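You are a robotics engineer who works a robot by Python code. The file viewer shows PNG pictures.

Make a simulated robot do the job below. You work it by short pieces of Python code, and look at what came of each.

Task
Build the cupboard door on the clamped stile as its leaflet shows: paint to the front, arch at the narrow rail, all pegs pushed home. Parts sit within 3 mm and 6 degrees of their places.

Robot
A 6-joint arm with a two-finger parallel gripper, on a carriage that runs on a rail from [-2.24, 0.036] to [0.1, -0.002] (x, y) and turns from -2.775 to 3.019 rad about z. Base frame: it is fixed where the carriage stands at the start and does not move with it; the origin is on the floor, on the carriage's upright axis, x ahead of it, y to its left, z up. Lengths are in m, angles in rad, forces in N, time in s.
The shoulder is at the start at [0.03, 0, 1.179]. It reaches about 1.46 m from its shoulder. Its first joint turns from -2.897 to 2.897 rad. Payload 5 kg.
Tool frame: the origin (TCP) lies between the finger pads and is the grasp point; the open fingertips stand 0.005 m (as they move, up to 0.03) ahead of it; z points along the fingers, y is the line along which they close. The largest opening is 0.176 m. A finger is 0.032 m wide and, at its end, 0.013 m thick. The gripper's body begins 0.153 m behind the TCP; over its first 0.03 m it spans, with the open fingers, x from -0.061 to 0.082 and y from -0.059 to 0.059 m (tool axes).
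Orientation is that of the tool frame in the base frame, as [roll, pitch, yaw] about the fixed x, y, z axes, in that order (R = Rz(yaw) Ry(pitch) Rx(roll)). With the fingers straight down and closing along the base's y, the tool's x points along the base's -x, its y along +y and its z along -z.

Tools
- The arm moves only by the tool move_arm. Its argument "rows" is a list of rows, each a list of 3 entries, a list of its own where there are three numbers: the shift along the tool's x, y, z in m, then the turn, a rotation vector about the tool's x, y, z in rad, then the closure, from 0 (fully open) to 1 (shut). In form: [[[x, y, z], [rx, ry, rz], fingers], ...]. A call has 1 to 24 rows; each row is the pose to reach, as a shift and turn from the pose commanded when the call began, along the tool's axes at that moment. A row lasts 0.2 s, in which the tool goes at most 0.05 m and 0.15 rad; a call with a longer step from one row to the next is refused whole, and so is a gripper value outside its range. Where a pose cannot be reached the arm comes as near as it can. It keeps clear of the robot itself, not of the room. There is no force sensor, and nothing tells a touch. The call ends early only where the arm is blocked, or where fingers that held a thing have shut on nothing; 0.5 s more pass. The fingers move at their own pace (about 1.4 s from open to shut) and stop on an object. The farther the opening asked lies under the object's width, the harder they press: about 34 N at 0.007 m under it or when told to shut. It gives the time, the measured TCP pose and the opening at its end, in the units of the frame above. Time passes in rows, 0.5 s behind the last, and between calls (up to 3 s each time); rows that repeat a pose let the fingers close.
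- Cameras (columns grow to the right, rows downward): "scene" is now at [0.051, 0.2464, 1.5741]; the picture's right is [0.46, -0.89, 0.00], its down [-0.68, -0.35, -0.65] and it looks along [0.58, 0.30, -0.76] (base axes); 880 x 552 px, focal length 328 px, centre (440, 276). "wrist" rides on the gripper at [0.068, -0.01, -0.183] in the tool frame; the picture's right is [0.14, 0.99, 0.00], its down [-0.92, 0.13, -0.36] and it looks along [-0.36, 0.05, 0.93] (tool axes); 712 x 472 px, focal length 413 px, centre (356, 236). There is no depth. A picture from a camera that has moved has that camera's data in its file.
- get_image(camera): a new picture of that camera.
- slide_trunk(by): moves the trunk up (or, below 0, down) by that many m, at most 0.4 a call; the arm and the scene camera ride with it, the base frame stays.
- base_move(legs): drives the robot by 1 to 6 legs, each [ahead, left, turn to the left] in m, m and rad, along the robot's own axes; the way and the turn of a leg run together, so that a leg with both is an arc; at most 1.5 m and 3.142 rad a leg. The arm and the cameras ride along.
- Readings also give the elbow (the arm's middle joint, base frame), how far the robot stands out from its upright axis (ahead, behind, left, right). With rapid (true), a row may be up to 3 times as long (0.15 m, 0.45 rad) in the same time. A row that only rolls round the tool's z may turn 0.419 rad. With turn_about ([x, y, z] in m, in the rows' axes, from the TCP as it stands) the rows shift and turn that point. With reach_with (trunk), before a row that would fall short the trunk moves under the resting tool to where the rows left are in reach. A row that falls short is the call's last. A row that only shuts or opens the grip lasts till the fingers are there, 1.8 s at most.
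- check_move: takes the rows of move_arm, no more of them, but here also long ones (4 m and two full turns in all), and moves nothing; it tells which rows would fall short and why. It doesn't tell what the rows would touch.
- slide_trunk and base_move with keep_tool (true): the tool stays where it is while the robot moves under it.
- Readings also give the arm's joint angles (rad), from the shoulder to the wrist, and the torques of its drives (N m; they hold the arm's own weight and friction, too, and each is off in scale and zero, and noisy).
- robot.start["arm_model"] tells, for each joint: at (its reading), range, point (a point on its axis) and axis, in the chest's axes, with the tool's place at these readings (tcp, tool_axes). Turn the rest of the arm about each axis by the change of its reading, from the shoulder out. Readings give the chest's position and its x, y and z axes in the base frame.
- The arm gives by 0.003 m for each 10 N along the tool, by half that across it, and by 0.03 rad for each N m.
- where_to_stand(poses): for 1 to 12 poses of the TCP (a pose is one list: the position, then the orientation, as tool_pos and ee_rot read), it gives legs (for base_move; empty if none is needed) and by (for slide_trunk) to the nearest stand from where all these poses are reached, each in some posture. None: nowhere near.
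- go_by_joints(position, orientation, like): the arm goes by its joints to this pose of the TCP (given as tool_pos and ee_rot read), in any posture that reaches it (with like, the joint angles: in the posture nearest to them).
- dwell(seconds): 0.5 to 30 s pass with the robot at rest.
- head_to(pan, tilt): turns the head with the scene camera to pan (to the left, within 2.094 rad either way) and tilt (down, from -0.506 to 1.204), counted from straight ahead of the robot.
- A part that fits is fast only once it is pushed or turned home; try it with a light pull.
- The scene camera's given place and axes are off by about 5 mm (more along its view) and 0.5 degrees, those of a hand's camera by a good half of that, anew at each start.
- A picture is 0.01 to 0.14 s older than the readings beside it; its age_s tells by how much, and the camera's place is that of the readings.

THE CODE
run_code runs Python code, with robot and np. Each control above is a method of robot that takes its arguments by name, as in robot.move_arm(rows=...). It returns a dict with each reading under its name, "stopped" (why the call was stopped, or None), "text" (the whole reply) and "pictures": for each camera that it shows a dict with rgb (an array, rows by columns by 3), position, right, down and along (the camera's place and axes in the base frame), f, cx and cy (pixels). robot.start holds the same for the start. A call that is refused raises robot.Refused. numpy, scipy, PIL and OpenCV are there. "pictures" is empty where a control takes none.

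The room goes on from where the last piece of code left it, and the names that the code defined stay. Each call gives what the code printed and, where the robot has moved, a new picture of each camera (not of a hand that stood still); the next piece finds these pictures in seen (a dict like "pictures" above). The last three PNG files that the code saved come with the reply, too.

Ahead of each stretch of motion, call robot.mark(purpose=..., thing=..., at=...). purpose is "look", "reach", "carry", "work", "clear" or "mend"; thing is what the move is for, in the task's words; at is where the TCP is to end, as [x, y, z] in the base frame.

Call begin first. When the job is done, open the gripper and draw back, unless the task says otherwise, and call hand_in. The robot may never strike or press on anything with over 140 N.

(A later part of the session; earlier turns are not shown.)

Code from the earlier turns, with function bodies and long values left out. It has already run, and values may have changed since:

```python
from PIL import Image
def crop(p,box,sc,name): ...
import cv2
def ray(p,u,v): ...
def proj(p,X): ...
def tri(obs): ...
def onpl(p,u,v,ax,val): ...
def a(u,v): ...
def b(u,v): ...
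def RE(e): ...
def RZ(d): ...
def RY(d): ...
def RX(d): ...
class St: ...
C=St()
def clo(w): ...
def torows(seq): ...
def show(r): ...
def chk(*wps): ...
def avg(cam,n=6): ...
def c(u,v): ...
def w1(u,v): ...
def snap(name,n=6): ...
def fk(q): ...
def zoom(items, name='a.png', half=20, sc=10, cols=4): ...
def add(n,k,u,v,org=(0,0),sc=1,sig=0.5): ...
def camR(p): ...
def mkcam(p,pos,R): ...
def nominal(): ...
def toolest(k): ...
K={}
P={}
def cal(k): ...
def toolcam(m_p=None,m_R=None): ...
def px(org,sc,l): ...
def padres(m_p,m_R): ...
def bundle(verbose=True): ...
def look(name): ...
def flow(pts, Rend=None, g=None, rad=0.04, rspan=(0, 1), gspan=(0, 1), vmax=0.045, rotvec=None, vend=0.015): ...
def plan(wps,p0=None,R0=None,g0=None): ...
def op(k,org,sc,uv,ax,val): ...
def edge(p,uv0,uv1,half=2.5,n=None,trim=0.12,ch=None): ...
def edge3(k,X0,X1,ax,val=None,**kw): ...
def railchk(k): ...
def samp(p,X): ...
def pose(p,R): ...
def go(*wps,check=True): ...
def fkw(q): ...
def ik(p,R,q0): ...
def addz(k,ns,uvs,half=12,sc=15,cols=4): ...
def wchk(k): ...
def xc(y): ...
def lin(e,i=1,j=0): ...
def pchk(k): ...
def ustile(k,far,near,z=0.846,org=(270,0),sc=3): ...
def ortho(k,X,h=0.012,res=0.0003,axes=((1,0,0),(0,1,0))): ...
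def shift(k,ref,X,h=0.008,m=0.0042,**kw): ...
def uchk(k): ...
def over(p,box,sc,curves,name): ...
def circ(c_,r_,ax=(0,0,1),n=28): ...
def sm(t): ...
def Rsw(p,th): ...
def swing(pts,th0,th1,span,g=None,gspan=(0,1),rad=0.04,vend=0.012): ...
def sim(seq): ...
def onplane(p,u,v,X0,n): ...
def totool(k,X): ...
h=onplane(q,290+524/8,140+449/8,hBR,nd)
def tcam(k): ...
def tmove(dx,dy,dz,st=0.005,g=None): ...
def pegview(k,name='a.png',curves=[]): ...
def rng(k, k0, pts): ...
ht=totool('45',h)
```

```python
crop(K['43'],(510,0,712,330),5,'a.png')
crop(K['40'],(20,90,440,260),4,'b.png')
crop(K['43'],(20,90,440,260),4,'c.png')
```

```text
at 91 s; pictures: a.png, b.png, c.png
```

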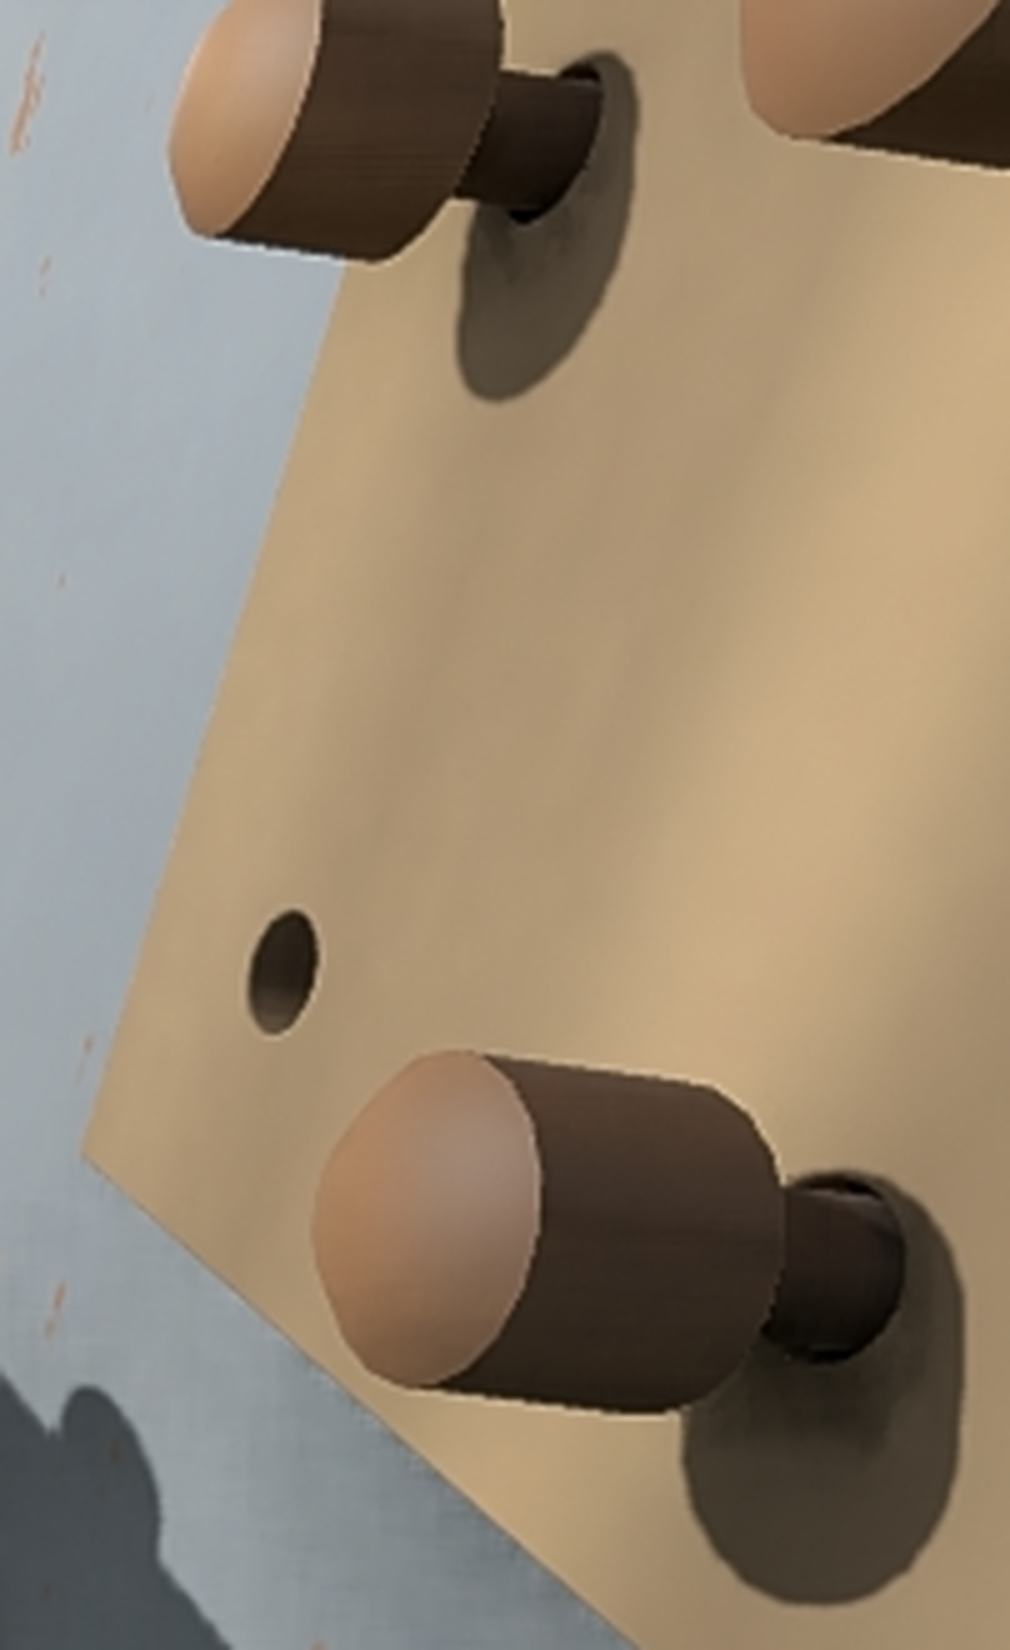

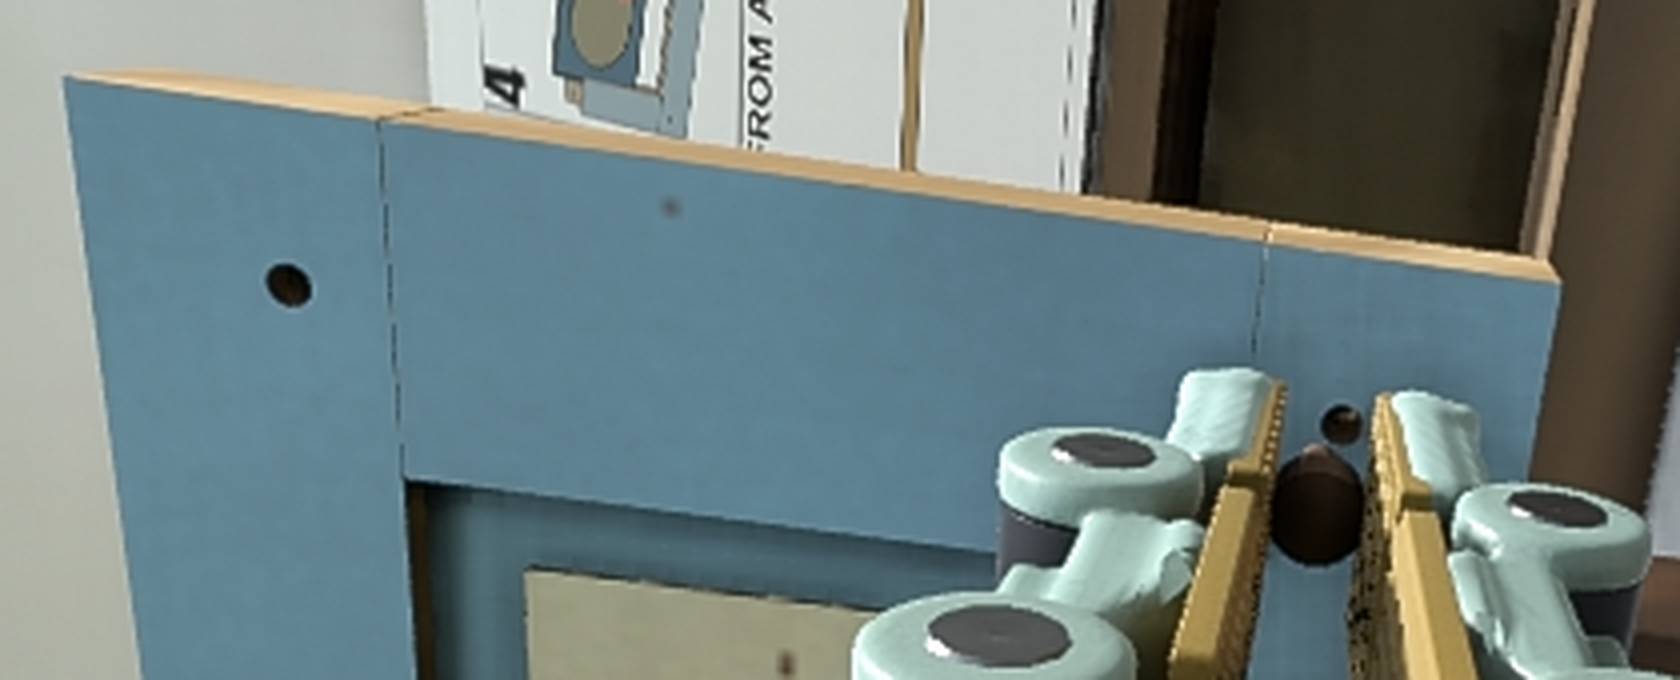

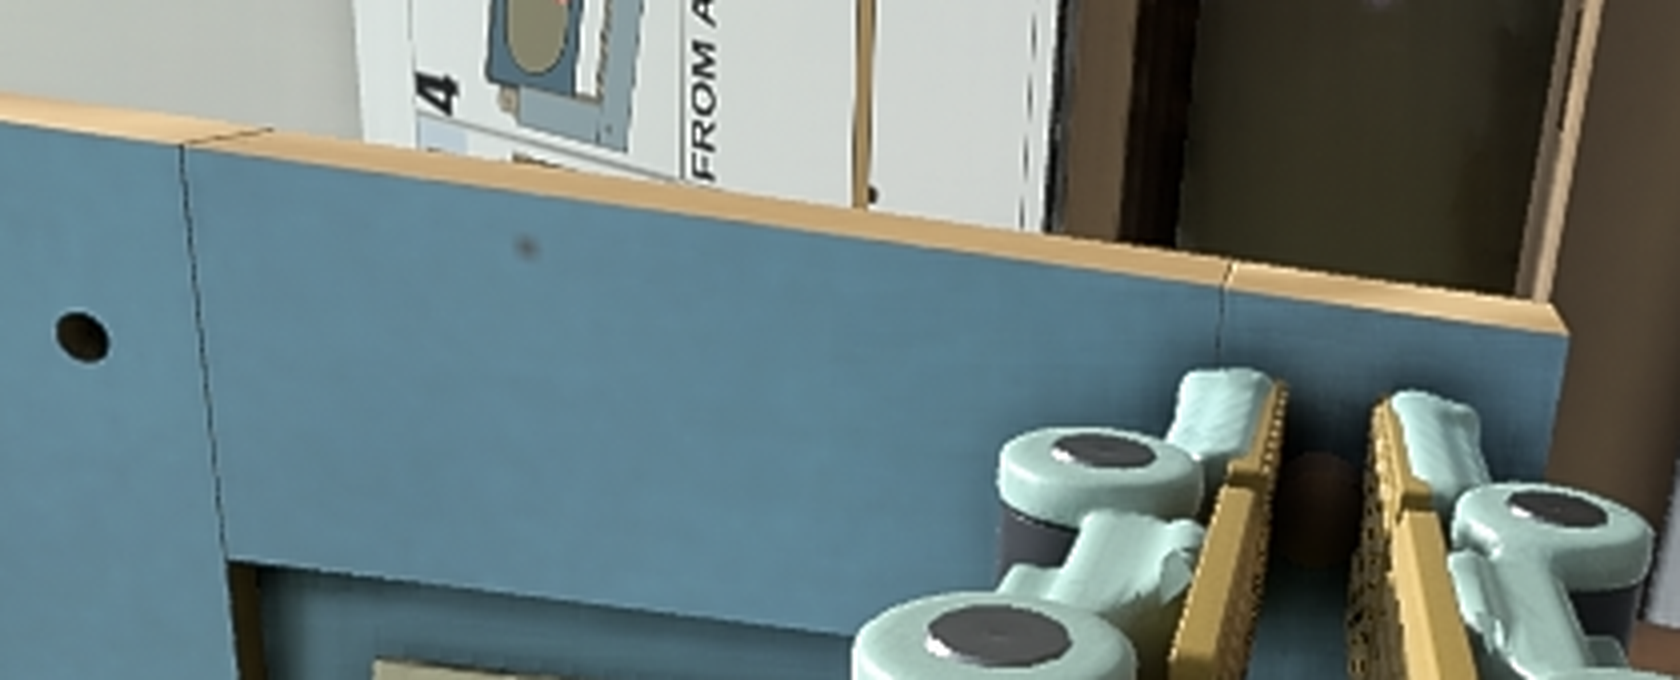

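```python
for n,uv in dict(sFR=(1268,242),sFRb=(1561,283),hR=(1342,424),hTR=(289,285)).items():add(n,'40',*uv,(20,90),4)
for n,uv in dict(sFR=(1225,286),sFRb=(1568,336),hTR=(82,337)).items():add(n,'43',*uv,(20,90),4)
for n,uv in dict(bk11=(82,1156),bh=(283,972),pg01=(438,1220)).items():add(n,'43',*uv,(510,0),5)
for n,uv in dict(bk11=(103,1008),bh=(241,846),pg01=(273,971),pg10=(198,177)).items():add(n,'40',*uv,(480,0),5)
add('hR','37',168,274.5);add('hR','38',128.3,317.6)
for n,uv in dict(pg11=(350.6,218.3),pg10=(362.6,131.5),pg00=(452.5,144),bk10=(330.7,86.2),bk00=(486.6,108.2)).items():add(n,'38',*uv,sig=0.8)
bundle(('pg','bk','sF','h','bh'))
for k in('38','40','43'):print(k,K[k]['tp'])
print('head top in tool at pick',totool('38',P['pg11']),'less sink',K['39']['tp'][2]-cal('38')['tp'][2])
print('hole in tool at stop',totool('43',P['hR']),totool('43',P['sFR']),totool('43',P['sFRb']))
q=K['43'];g=P['pg01'];v=g-q['position'];v[2]=0;v/=np.linalg.norm(v)
print([onplane(q,510+u/5,vv/5,g-v*r_,v) for u,vv,r_ in[(541,1215,.0065),(784,1245,.0065),(905,1260,.0035)]])
```

```text
mount [-1.5  3.   0.   8.8  1.2  4.5] sd [0.2 0.2 0.5 0.8 0.9 0.9] [ 0.0672 -0.0062 -0.1827] scene [ 8.4  2.7 -4.6 -1.5 -4.4  2.7] cost 83.42446980824045
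 view 0 [ 0.4  0.4  0.1 -0.3 -0.8  0.5]
 view 1 [-1.2  0.7  0.1  0.7  0.4 -0.1]
 view 17 [-0.5 -0.  -0.4  0.   0.6 -0.9]
 view 2 [-0.  -0.   0.3  0.3  0.8 -0.1]
 view 20 [ 0.4  0.   0.6  0.5 -0.3  0.9]
 view 21 [-0.1 -0.4 -0.3 -0.5 -0.   0.2]
 view 3 [ 0.5  0.3 -0.1  0.1 -0.2  0.1]
 view 37 [-0.   0.2 -0.2  0.1 -0.1  0.2]
 view 38 [-0.4 -0.9 -0.3  0.1  0.2 -0.6]
 view 40 [-0.1 -0.1 -0.1 -0.2 -0.4  0.6]
 view 43 [ 0.2  0.1  0.6  0.   0.1 -0.2]
 view 5 [ 0.4 -0.5 -0.3  0.  -0.2 -0.4]
bk00 [0.6962 0.1488 0.819 ] [0.4 0.3 0.8] e 0.8
bk01 [0.6975 0.2285 0.8194] [0.5 0.4 0.9] e 0.9
bk11 [0.7769 0.2274 0.8193] [0.3 0.3 0.4] e 0.9
bk10 [0.7758 0.1476 0.8191] [0.4 0.3 0.7] e 1.0
pg00 [0.7139 0.1662 0.835 ] [0.4 0.3 0.7] e 0.6
pg01 [0.7145 0.2104 0.8353] [0.4 0.3 0.4] e 0.8
pg10 [0.7581 0.1654 0.8352] [0.3 0.3 0.4] e 0.5
pg11 [0.7588 0.2096 0.835 ] [0.3 0.3 0.6] e 0.7
sFR [0.8525 0.2261 0.8947] [0.4 0.3 0.4] e 1.5
sFRb [0.8522 0.2264 0.8501] [0.4 0.3 0.4] e 0.8
sFL [0.8575 0.5259 0.8938] [0.6 0.8 0.9] e 0.2
rkFR [0.9834 0.1592 0.8334] [0.4 0.3 0.9] e 1.2
hL [0.8594 0.5088 0.8752] [5.6 3.3 7.3] e 0.2
hR [0.8525 0.2527 0.8799] [0.4 0.3 0.5] e 0.5
jwBR [0.897  0.2964 0.8689] [0.4 0.4 1.4] e 1.5
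hTR [0.8545 0.2531 1.0414] [4.8 1.4 3.2] e 0.1
bh [0.7602 0.2098 0.8187] [2.5 0.5 1.3] e 0.0
38 [0.7594 0.2103 0.8555]
40 [0.7861 0.2538 0.883 ]
43 [0.8248 0.253  0.8792]
head top in tool at pick [0.0008 0.0006 0.0205] less sink -0.001330816518372968
hole in tool at stop [-0.0002 -0.0007  0.0277] [ 0.0265 -0.0154  0.0281] [0.0261 0.0292 0.0277]
[array([0.7085, 0.2079, 0.8358]), array([0.7085, 0.2079, 0.8269]), array([0.7114, 0.2087, 0.8198])]
at 91 s; pictures: none, as the robot has not moved
```

```python
h=P['hR'].copy()
r=go(tmove(0,0,-14,0.005),tmove(0,0,-2,0.003))
if abs(r['tool_pos'][0]-C.p[0])<0.003:
    r=go(tmove(0,0,23.5,0.003),tmove(0,0,23.5,0.003))
q=look('46')
ht=totool('46',h);print(ht)
pegview('46')
zoom([(K[k],41,174,k) for k in('43','46')]+[(K[k],567,195,k) for k in('43','46')],'b.png',half=30,sc=7)
```

```text
t 92.8 pos [0.8167, 0.2526, 0.8798] err mm [0.5 0.8 1.7] roterr deg [-0.17 -0.16 -0.02] w 0.0131 stopped None
  q [-0.461, 1.239, 0.0, 2.101, 0.485, -1.751, -1.48] tau [-5.39, -63.61, 2.19, -1.28, 0.95, -2.23, -0.11]
t 94.7 pos [0.8243, 0.2532, 0.8798] err mm [-15.4   1.7   1.7] roterr deg [-0.06 -0.1  -0.25] w 0.0131 stopped None
  q [-0.454, 1.237, 0.0, 2.084, 0.476, -1.73, -1.491] tau [3.06, -72.75, 3.43, -17.81, -0.27, -1.36, 0.24]
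est [0.8241 0.253  0.8796] err [-15.6   1.6   1.5] rot [-0.06 -0.09 -0.15]
[-0.0002 -0.0002  0.0284]
at 95 s; pictures: scene, wrist, a.png, b.png
```

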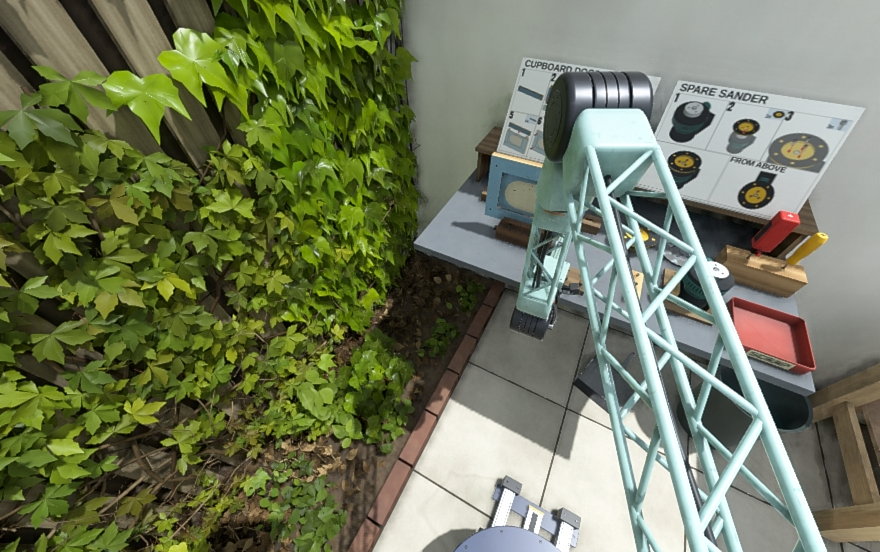

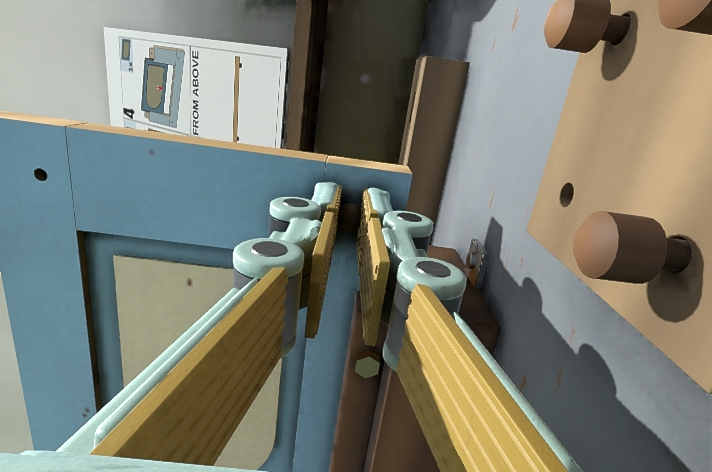

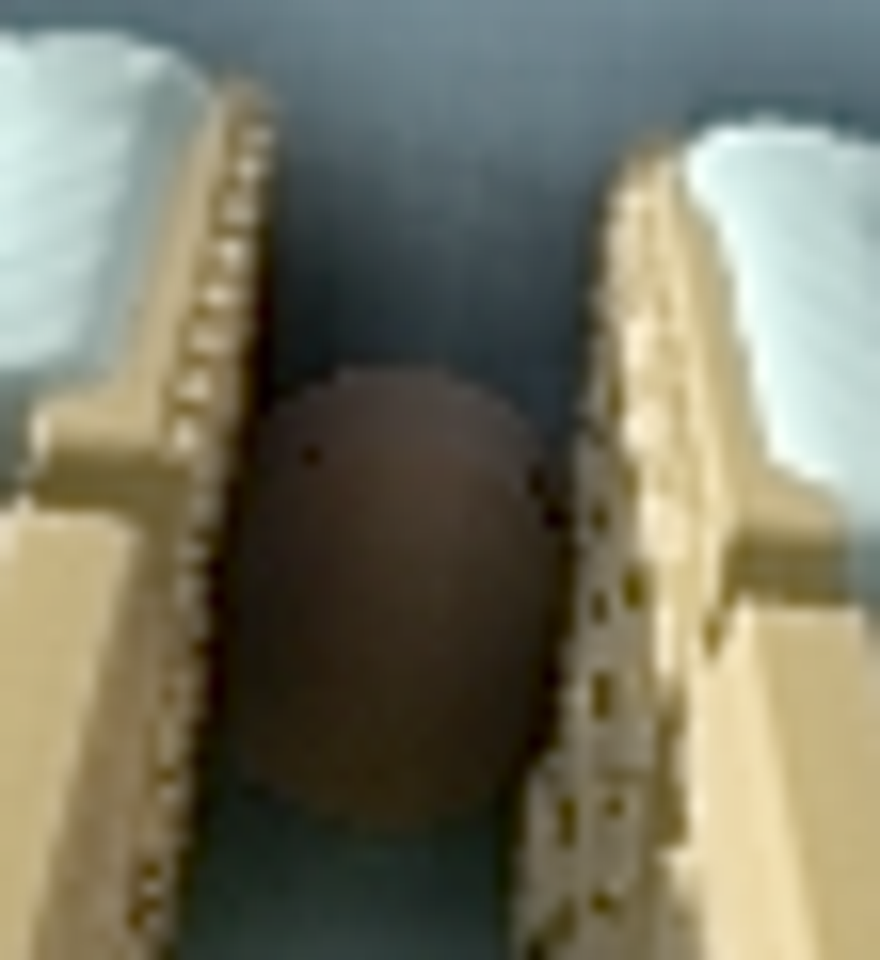

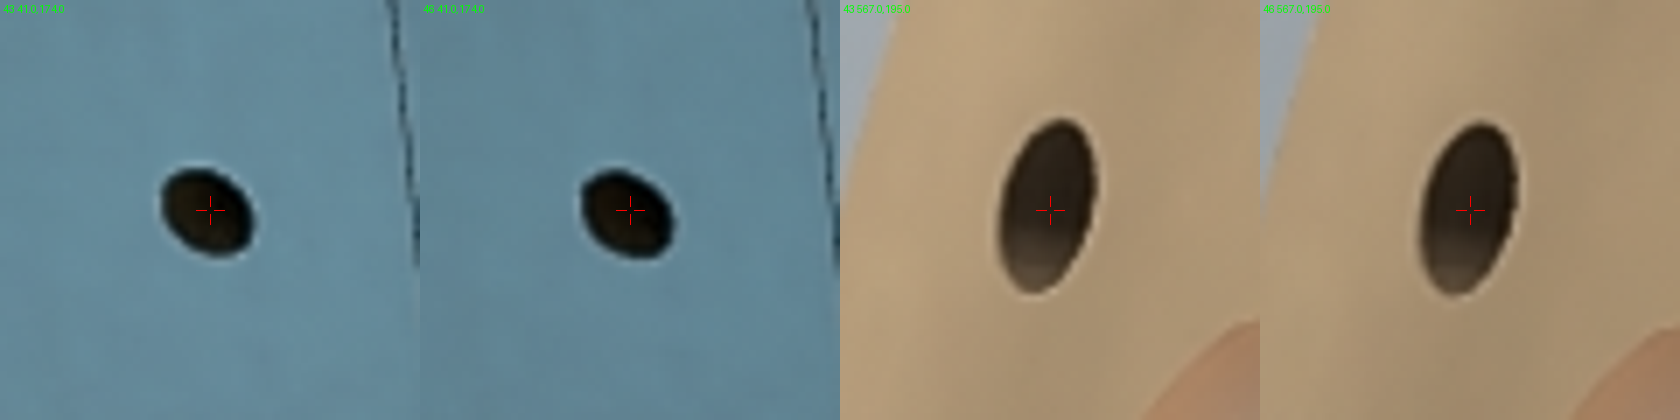

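```python
r=go(tmove(0,0,-20.5,0.007))
q=look('47')
ht=totool('47',h);print(ht)
zoom([(K[k],41,174,k) for k in('46','47')],'b.png',half=30,sc=7)
```

```text
t 95.7 pos [0.8204, 0.2541, 0.8785] err mm [1.2 2.3 0.4] roterr deg [ 0.    0.13 -0.02] w 0.0131 stopped None
  q [-0.457, 1.236, 0.0, 2.098, 0.48, -1.74, -1.484] tau [-3.94, -65.19, 2.89, -2.16, 1.64, -3.4, 0.13]
est [0.8202 0.2537 0.8789] err [1.  1.9 0.8] rot [-0.02  0.1  -0.09]
[ 0.0004 -0.001   0.0323]
at 96 s; pictures: scene, wrist, b.png
```

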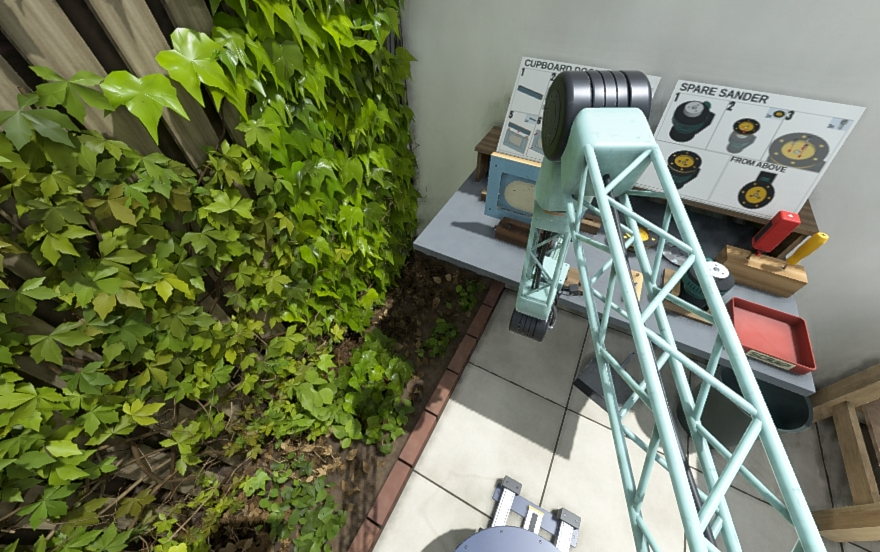

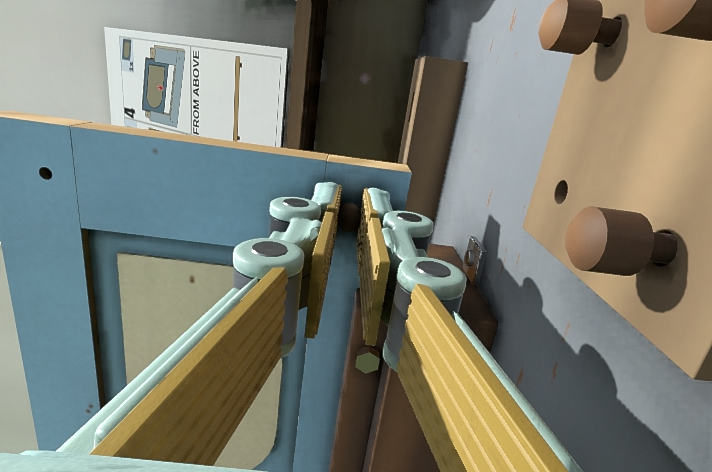

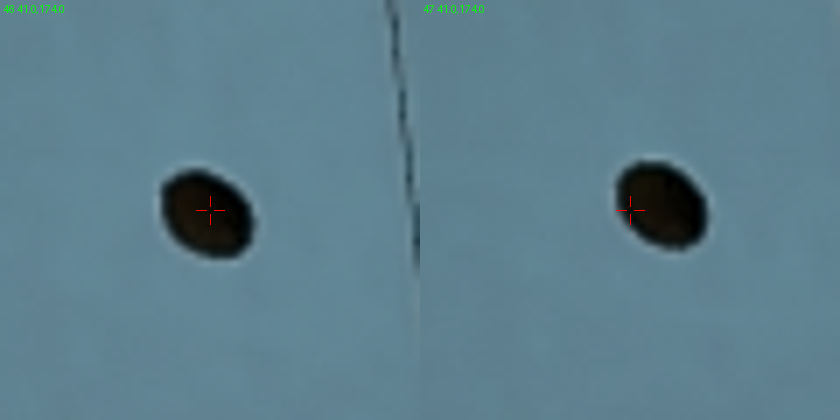

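```python
ims=[]
for k in('42','43','44','45','46','47'):
    im=K[k]['rgb'][195:240,330:370].astype(float)
    rb=(im[:,:,0]+3)/(im[:,:,1]+3)
    ims.append(np.vstack([cv2.resize(np.clip((rb-0.6)*255,0,255),None,fx=7,fy=7,interpolation=cv2.INTER_CUBIC),cv2.resize(np.clip(im[:,:,0]*7,0,255),None,fx=7,fy=7,interpolation=cv2.INTER_CUBIC)]))
    print(k,'top',K[k]['rgb'][200:211,347:353,0].mean(1).round(1),'\n   G',K[k]['rgb'][200:207,347:353,1].mean(1).round(1),'bottom B',K[k]['rgb'][227:235,346:352,2].mean(1).round(1))
Image.fromarray(np.hstack(ims).astype(np.uint8)).save('a.png')
tc=toolcam()
print([onpl(tc,325+u/16,180+v/16,0,0.0156) for u,v in[(262,88),(622,140)]])
```

```text
42 top [34.5 37.5 36.7 40.8 44.5 45.  42.5 43.7 31.7 29.7 28.8] 
   G [47.2 48.  41.3 37.8 36.5 35.  32.5] bottom B [ 1.8  2.7  3.2  4.2 27.3 61.5 63.7 62.8]
43 top [13.  12.7 13.3 26.8 29.8 29.8 29.7 30.5 33.8 32.7 31. ] 
   G [18.7 17.3 15.2 24.7 24.5 23.8 24. ] bottom B [ 2.3  2.   2.3  3.3  5.   6.  10.7 11. ]
44 top [10.3  9.7  9.7 30.8 33.  32.5 32.7 33.8 31.2 29.7 29.3] 
   G [15.3 13.5 10.8 27.8 27.2 25.8 26. ] bottom B [ 2.2  2.3  2.5  3.   4.7 11.7 15.7 16.3]
45 top [16.3 15.5 17.3 36.5 38.7 39.  39.2 40.  30.8 29.5 28.5] 
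   G [23.3 21.3 18.8 32.7 31.2 30.5 30.7] bottom B [ 2.3  1.7  2.7  3.3 11.  26.  32.3 34.2]
46 top [12.  11.5 12.3 27.  29.5 29.3 30.  30.7 30.8 29.8 29.2] 
   G [17.2 15.8 14.2 24.8 24.8 24.  24. ] bottom B [ 2.2  2.   2.5  2.8  4.2  5.5 10.  10.2]
47 top [14.8 14.2 15.7 34.2 36.7 36.8 37.5 37.3 29.7 28.5 27.5] 
   G [20.7 19.  17.2 30.5 30.2 29.3 29.7] bottom B [ 1.8  2.   2.5  3.2  6.7 17.3 22.  23.3]
[array([ 0.0156, -0.0062,  0.0261]), array([0.0156, 0.0055, 0.0255])]
at 96 s; pictures: a.png
```

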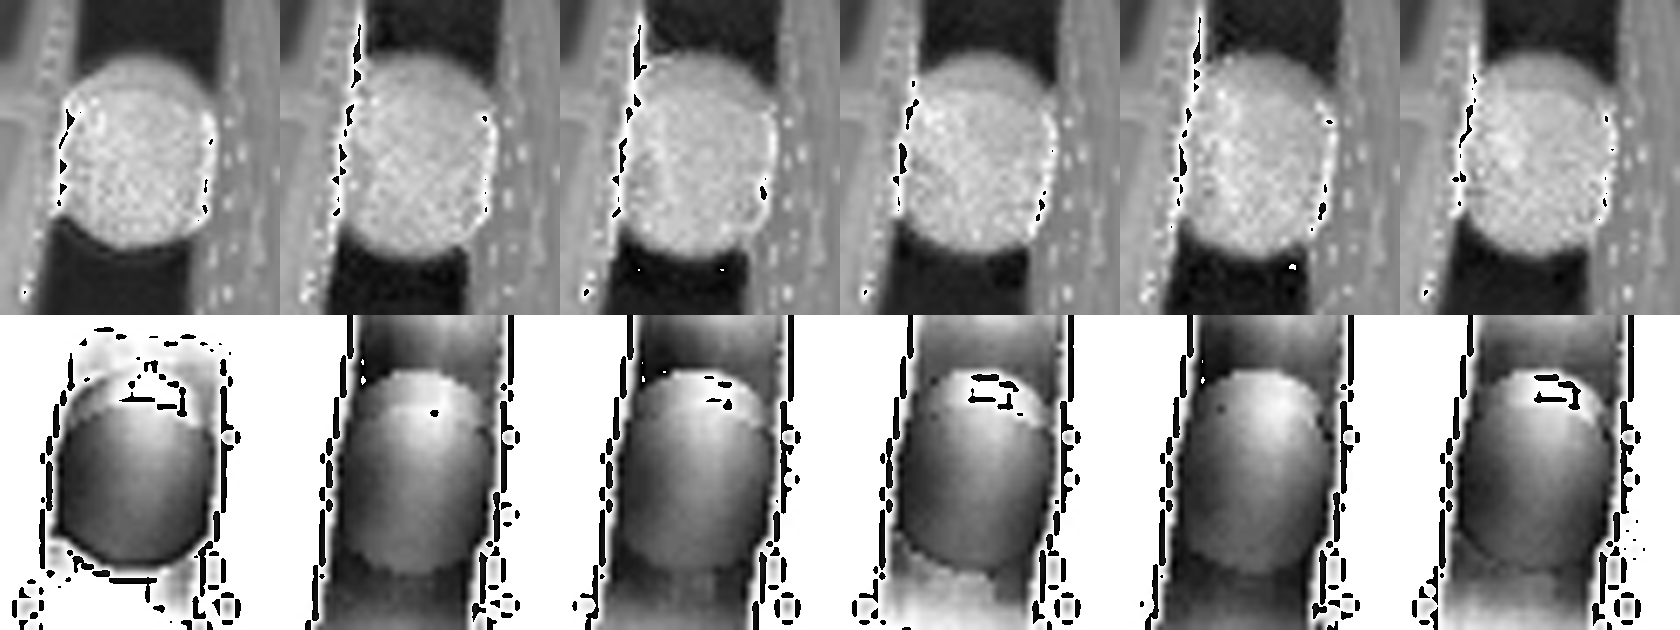

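```python
def blob(p,uv,rad=9):
    u0,v0=int(round(uv[0])),int(round(uv[1]));im=p['rgb'][v0-rad:v0+rad,u0-rad:u0+rad,2].astype(float)
    bg=np.median(np.r_[im[0],im[-1],im[:,0],im[:,-1]]);w=np.clip((0.85*bg-im)/(0.5*bg),0,1);yy,xx=np.mgrid[:2*rad,:2*rad]
    return np.array([(w*xx).sum()/w.sum()+.5+u0-rad,(w*yy).sum()/w.sum()+.5+v0-rad])
def depth(k):
    p=K[k];a_=blob(p,blob(p,proj(p,P['hTR']),12),11)
    e=edge(p,proj(p,[0.8522,0.228,0.8501]),proj(p,[0.8522,0.240,0.8501]),half=3).mean(0)
    t=toolcam();A_=onpl(t,*a_,2,0.0277);B_=onpl(t,*e,2,0.0277)
    return B_[1]-A_[1]
d0=depth('46')
gap=lambda k:round((d0/depth(k)-1)*210.4,2)
r=go(tmove(0,0,9,0.003),tmove(0,0,5.2,0.005));look('48')
r=go((None,None,clo(0.021)))
r=go(tmove(0,0,-3.2),(None,None,1.0));look('49')
r=go(tmove(0,0,12,0.003));look('50')
print([(k,gap(k)) for k in('43','44','45','46','47','48','49','50')])
pegview('49');pegview('50','b.png')
```

```text
t 96.8 pos [0.8237, 0.2538, 0.8794] err mm [-0.7  2.1  1.3] roterr deg [-0.06 -0.22  0.04] w 0.0131 stopped None
  q [-0.454, 1.236, 0.0, 2.087, 0.476, -1.735, -1.489] tau [-3.94, -64.95, 2.95, -1.31, 1.38, -2.47, 0.03]
est [0.8237 0.2536 0.8792] err [-0.7  1.9  1.1] rot [-0.04 -0.17 -0.02]
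t 97.6 pos [0.8228, 0.2538, 0.8792] err mm [-1.6  2.1  1.1] roterr deg [-0.06 -0.16  0.15] w 0.0205 stopped None
  q [-0.454, 1.236, 0.0, 2.091, 0.475, -1.737, -1.487] tau [-3.68, -67.04, 2.73, -2.91, 1.19, -3.07, -0.09]
t 98.5 pos [0.8228, 0.253, 0.8797] err mm [1.6 1.2 1.6] roterr deg [-0.17 -0.04 -0.08] w 0.0126 stopped None
  q [-0.456, 1.236, 0.0, 2.093, 0.478, -1.738, -1.485] tau [-6.57, -64.97, 2.57, -1.45, 0.9, -3.53, 0.02]
est [0.8221 0.2529 0.8795] err [0.9 1.1 1.4] rot [-0.11 -0.07 -0.07]
t 99.5 pos [0.8248, 0.2538, 0.8797] err mm [-8.4  2.2  1.6] roterr deg [-0.17  0.07  0.04] w 0.0126 stopped None
  q [-0.452, 1.236, 0.0, 2.087, 0.473, -1.733, -1.491] tau [1.06, -71.59, 1.17, -12.85, 0.44, -2.81, -0.16]
est [0.8242 0.2534 0.8796] err [-8.9  1.8  1.5] rot [-0.16  0.03  0.03]
[('43', np.float64(0.1)), ('44', np.float64(1.24)), ('45', np.float64(4.8)), ('46', np.float64(0.0)), ('47', np.float64(3.6)), ('48', np.float64(0.12)), ('49', np.float64(2.65)), ('50', np.float64(0.65))]
at 100 s; pictures: scene, wrist, a.png, b.png
```

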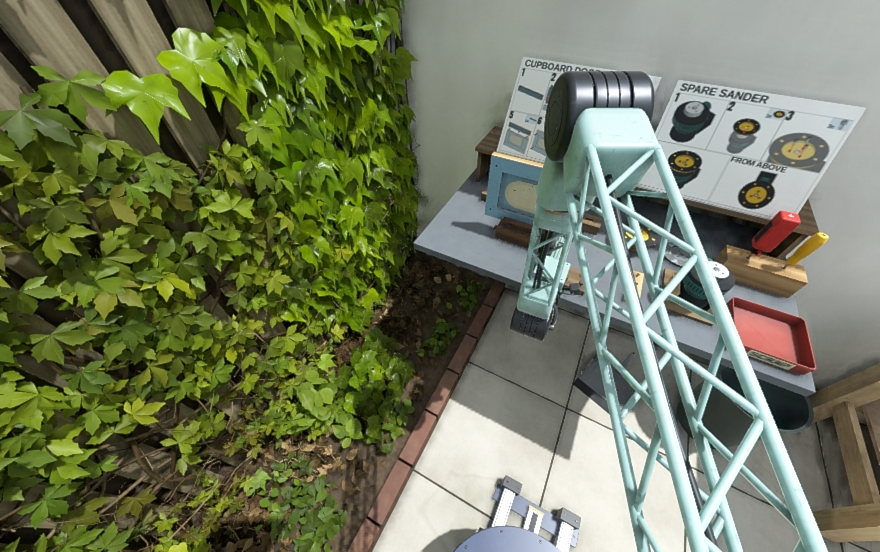

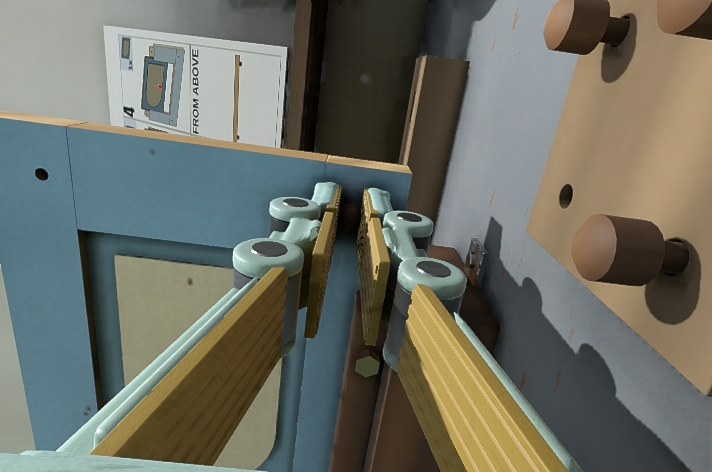

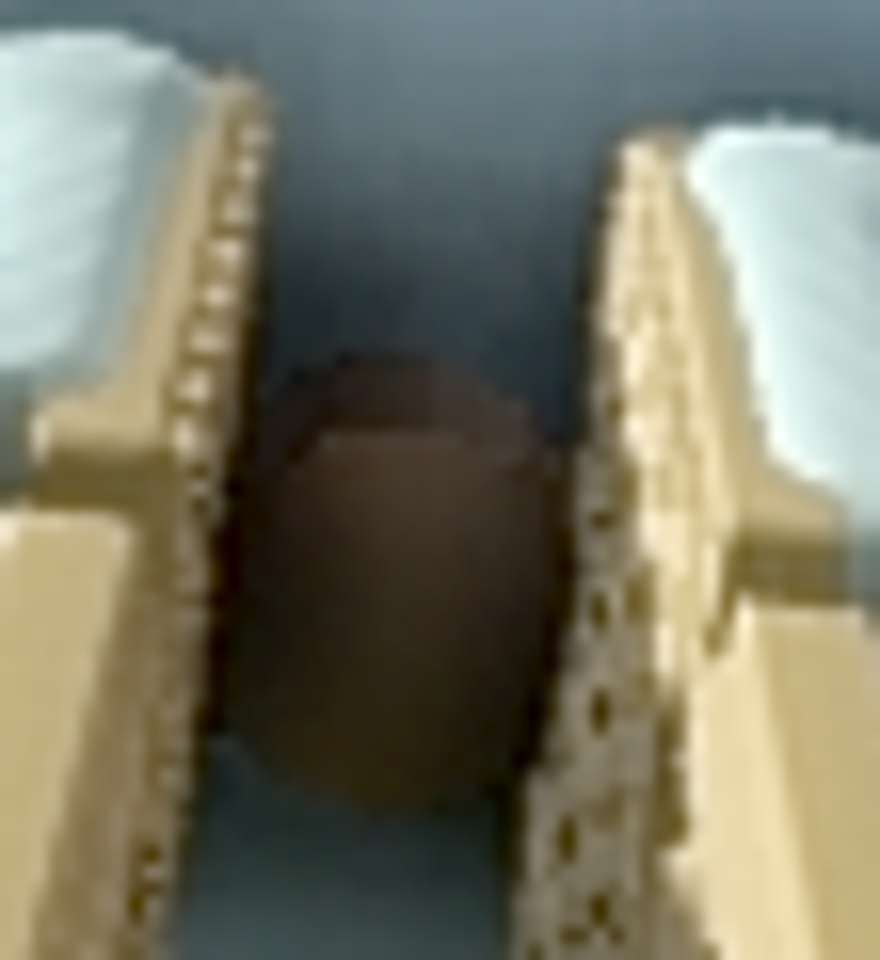

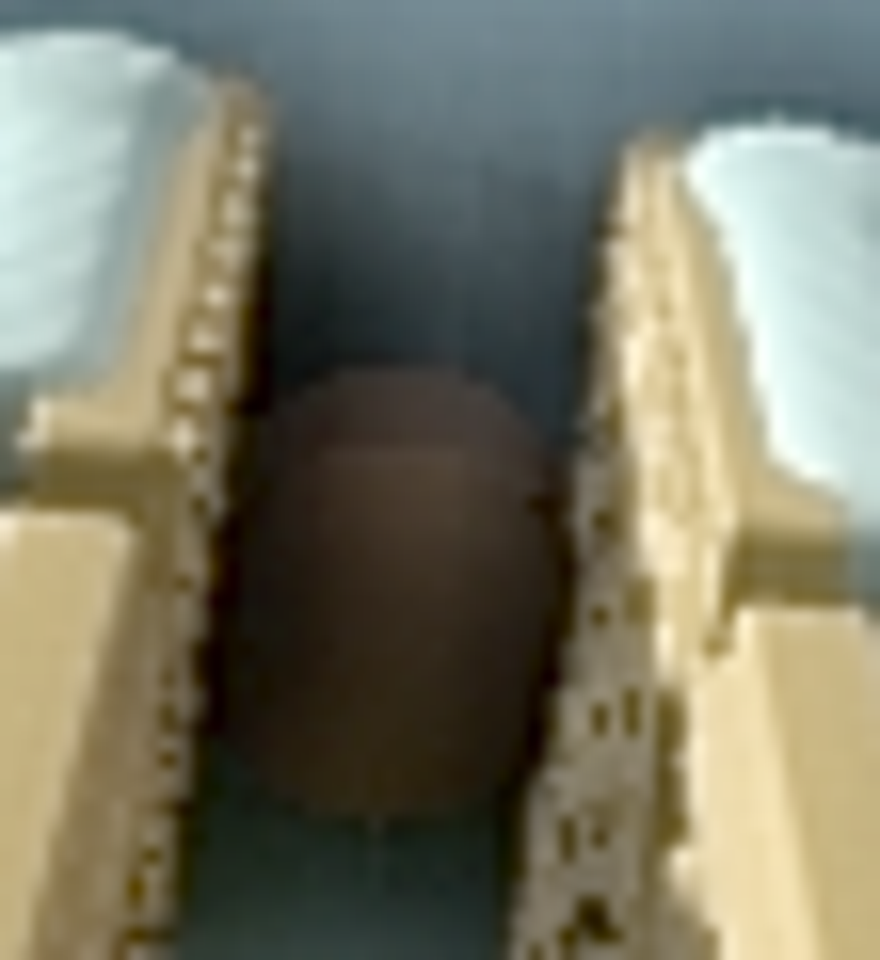

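```python
r=go(tmove(0,0,-15,0.007));look('51')
print(gap('51'));pegview('51')
```

```text
t 100.5 pos [0.8215, 0.2523, 0.8787] err mm [3.3 0.5 0.6] roterr deg [-0.06 -0.22  0.04] w 0.0126 stopped None
  q [-0.457, 1.237, 0.0, 2.096, 0.478, -1.745, -1.484] tau [-5.35, -62.72, 1.57, -0.19, 0.99, -2.46, -0.03]
est [0.8201 0.253  0.879 ] err [1.9 1.2 0.9] rot [-0.04 -0.22  0.01]
4.77
at 100 s; pictures: scene, wrist, a.png
```

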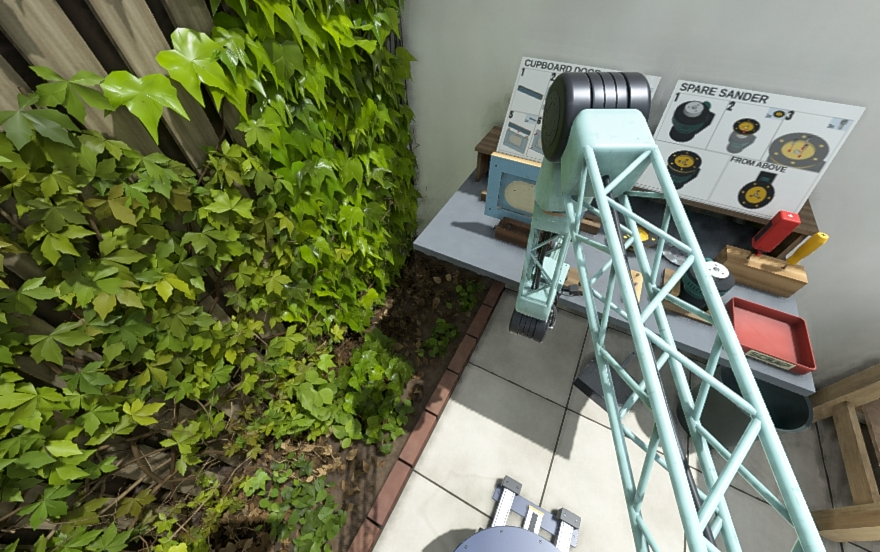

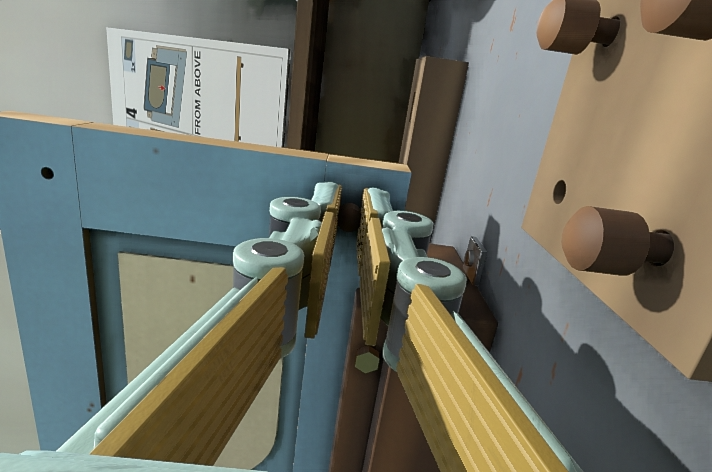

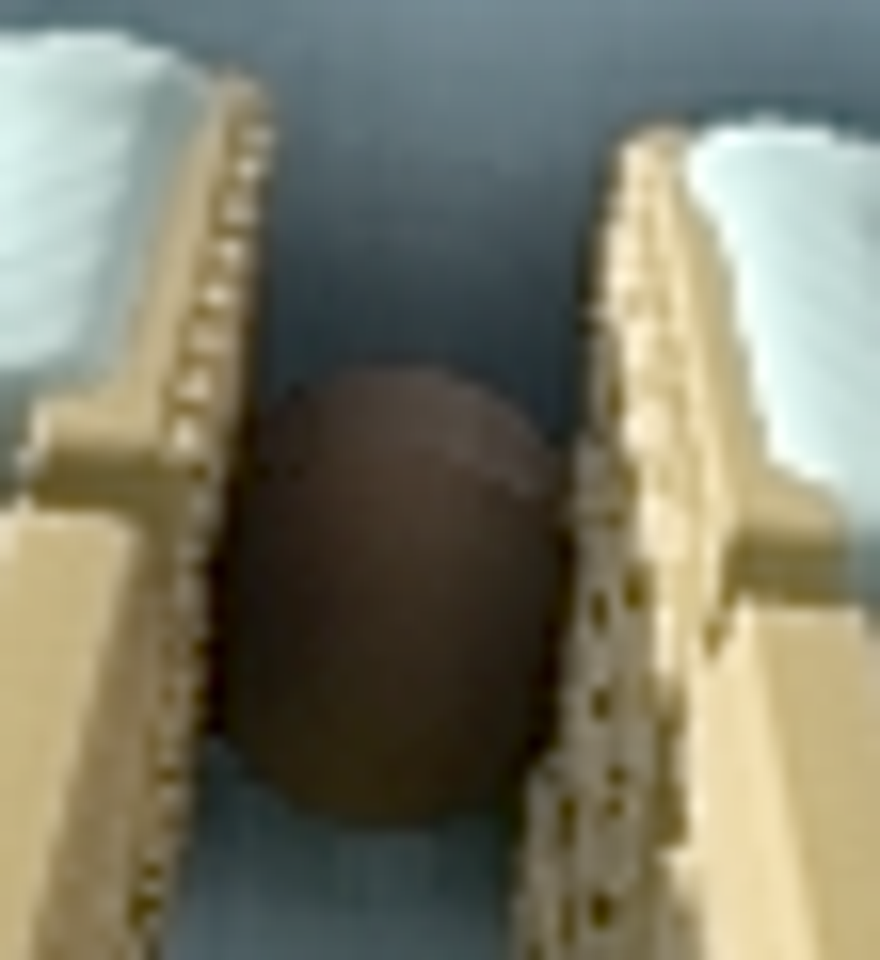

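```python
r=go(tmove(0,0,9.5,0.003),tmove(0,0,6.2,0.005));look('52')
r=go((None,None,clo(0.021)))
r=go(tmove(0,0,-16,0.008),(None,None,1.0));look('53')
r=go(tmove(0,0,6.5,0.003));look('54')
r=go(tmove(0,0,12,0.003));look('55')
print([(k,gap(k)) for k in('52','53','54','55')])
pegview('53');pegview('55','b.png')
```

```text
t 101.6 pos [0.8238, 0.2522, 0.8785] err mm [-0.6  0.5  0.4] roterr deg [-0.06  0.01 -0.08] w 0.0126 stopped None
  q [-0.454, 1.236, 0.0, 2.089, 0.473, -1.735, -1.489] tau [-2.55, -65.08, 2.53, -1.41, 1.69, -3.15, 0.1]
est [0.824  0.2525 0.8789] err [-0.4  0.8  0.8] rot [ 0.    0.04 -0.05]
t 102.4 pos [0.8241, 0.2531, 0.88] err mm [-0.3  1.4  1.9] roterr deg [-0.17 -0.04  0.27] w 0.0203 stopped None
  q [-0.45, 1.236, 0.0, 2.093, 0.469, -1.738, -1.489] tau [-4.07, -65.75, 3.04, -2.44, 1.25, -2.83, -0.02]
t 103.9 pos [0.809, 0.2527, 0.8802] err mm [0.6 0.7 2.1] roterr deg [-0.06  0.01  0.27] w 0.0002 stopped None
  q [-0.463, 1.237, 0.0, 2.121, 0.482, -1.761, -1.471] tau [-6.0, -64.66, 2.08, -0.96, 1.02, -3.39, 0.03]
est [0.8089 0.2522 0.8798] err [0.5 0.2 1.7] rot [-0.03  0.06  0.23]
t 105.0 pos [0.815, 0.2534, 0.8788] err mm [0.1 1.5 0.7] roterr deg [-0.06  0.01  0.27] w 0.0002 stopped None
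  q [-0.459, 1.237, 0.0, 2.107, 0.478, -1.751, -1.478] tau [-4.96, -65.94, 3.29, -1.91, 0.89, -3.35, -0.1]
est [0.815  0.2527 0.879 ] err [0.1 0.8 0.9] rot [-0.04  0.06  0.26]
t 105.9 pos [0.8157, 0.2536, 0.8798] err mm [-11.2   1.9   1.7] roterr deg [-0.11  0.18  0.32] w 0.0002 stopped None
  q [-0.456, 1.236, 0.0, 2.105, 0.473, -1.744, -1.484] tau [0.12, -71.7, 3.08, -13.51, 0.72, -3.03, 0.06]
est [0.8153 0.2535 0.8792] err [-11.6   1.8   1.1] rot [-0.15  0.24  0.35]
[('52', np.float64(0.43)), ('53', np.float64(15.51)), ('54', np.float64(9.29)), ('55', np.float64(8.35))]
at 106 s; pictures: scene, wrist, a.png, b.png
```

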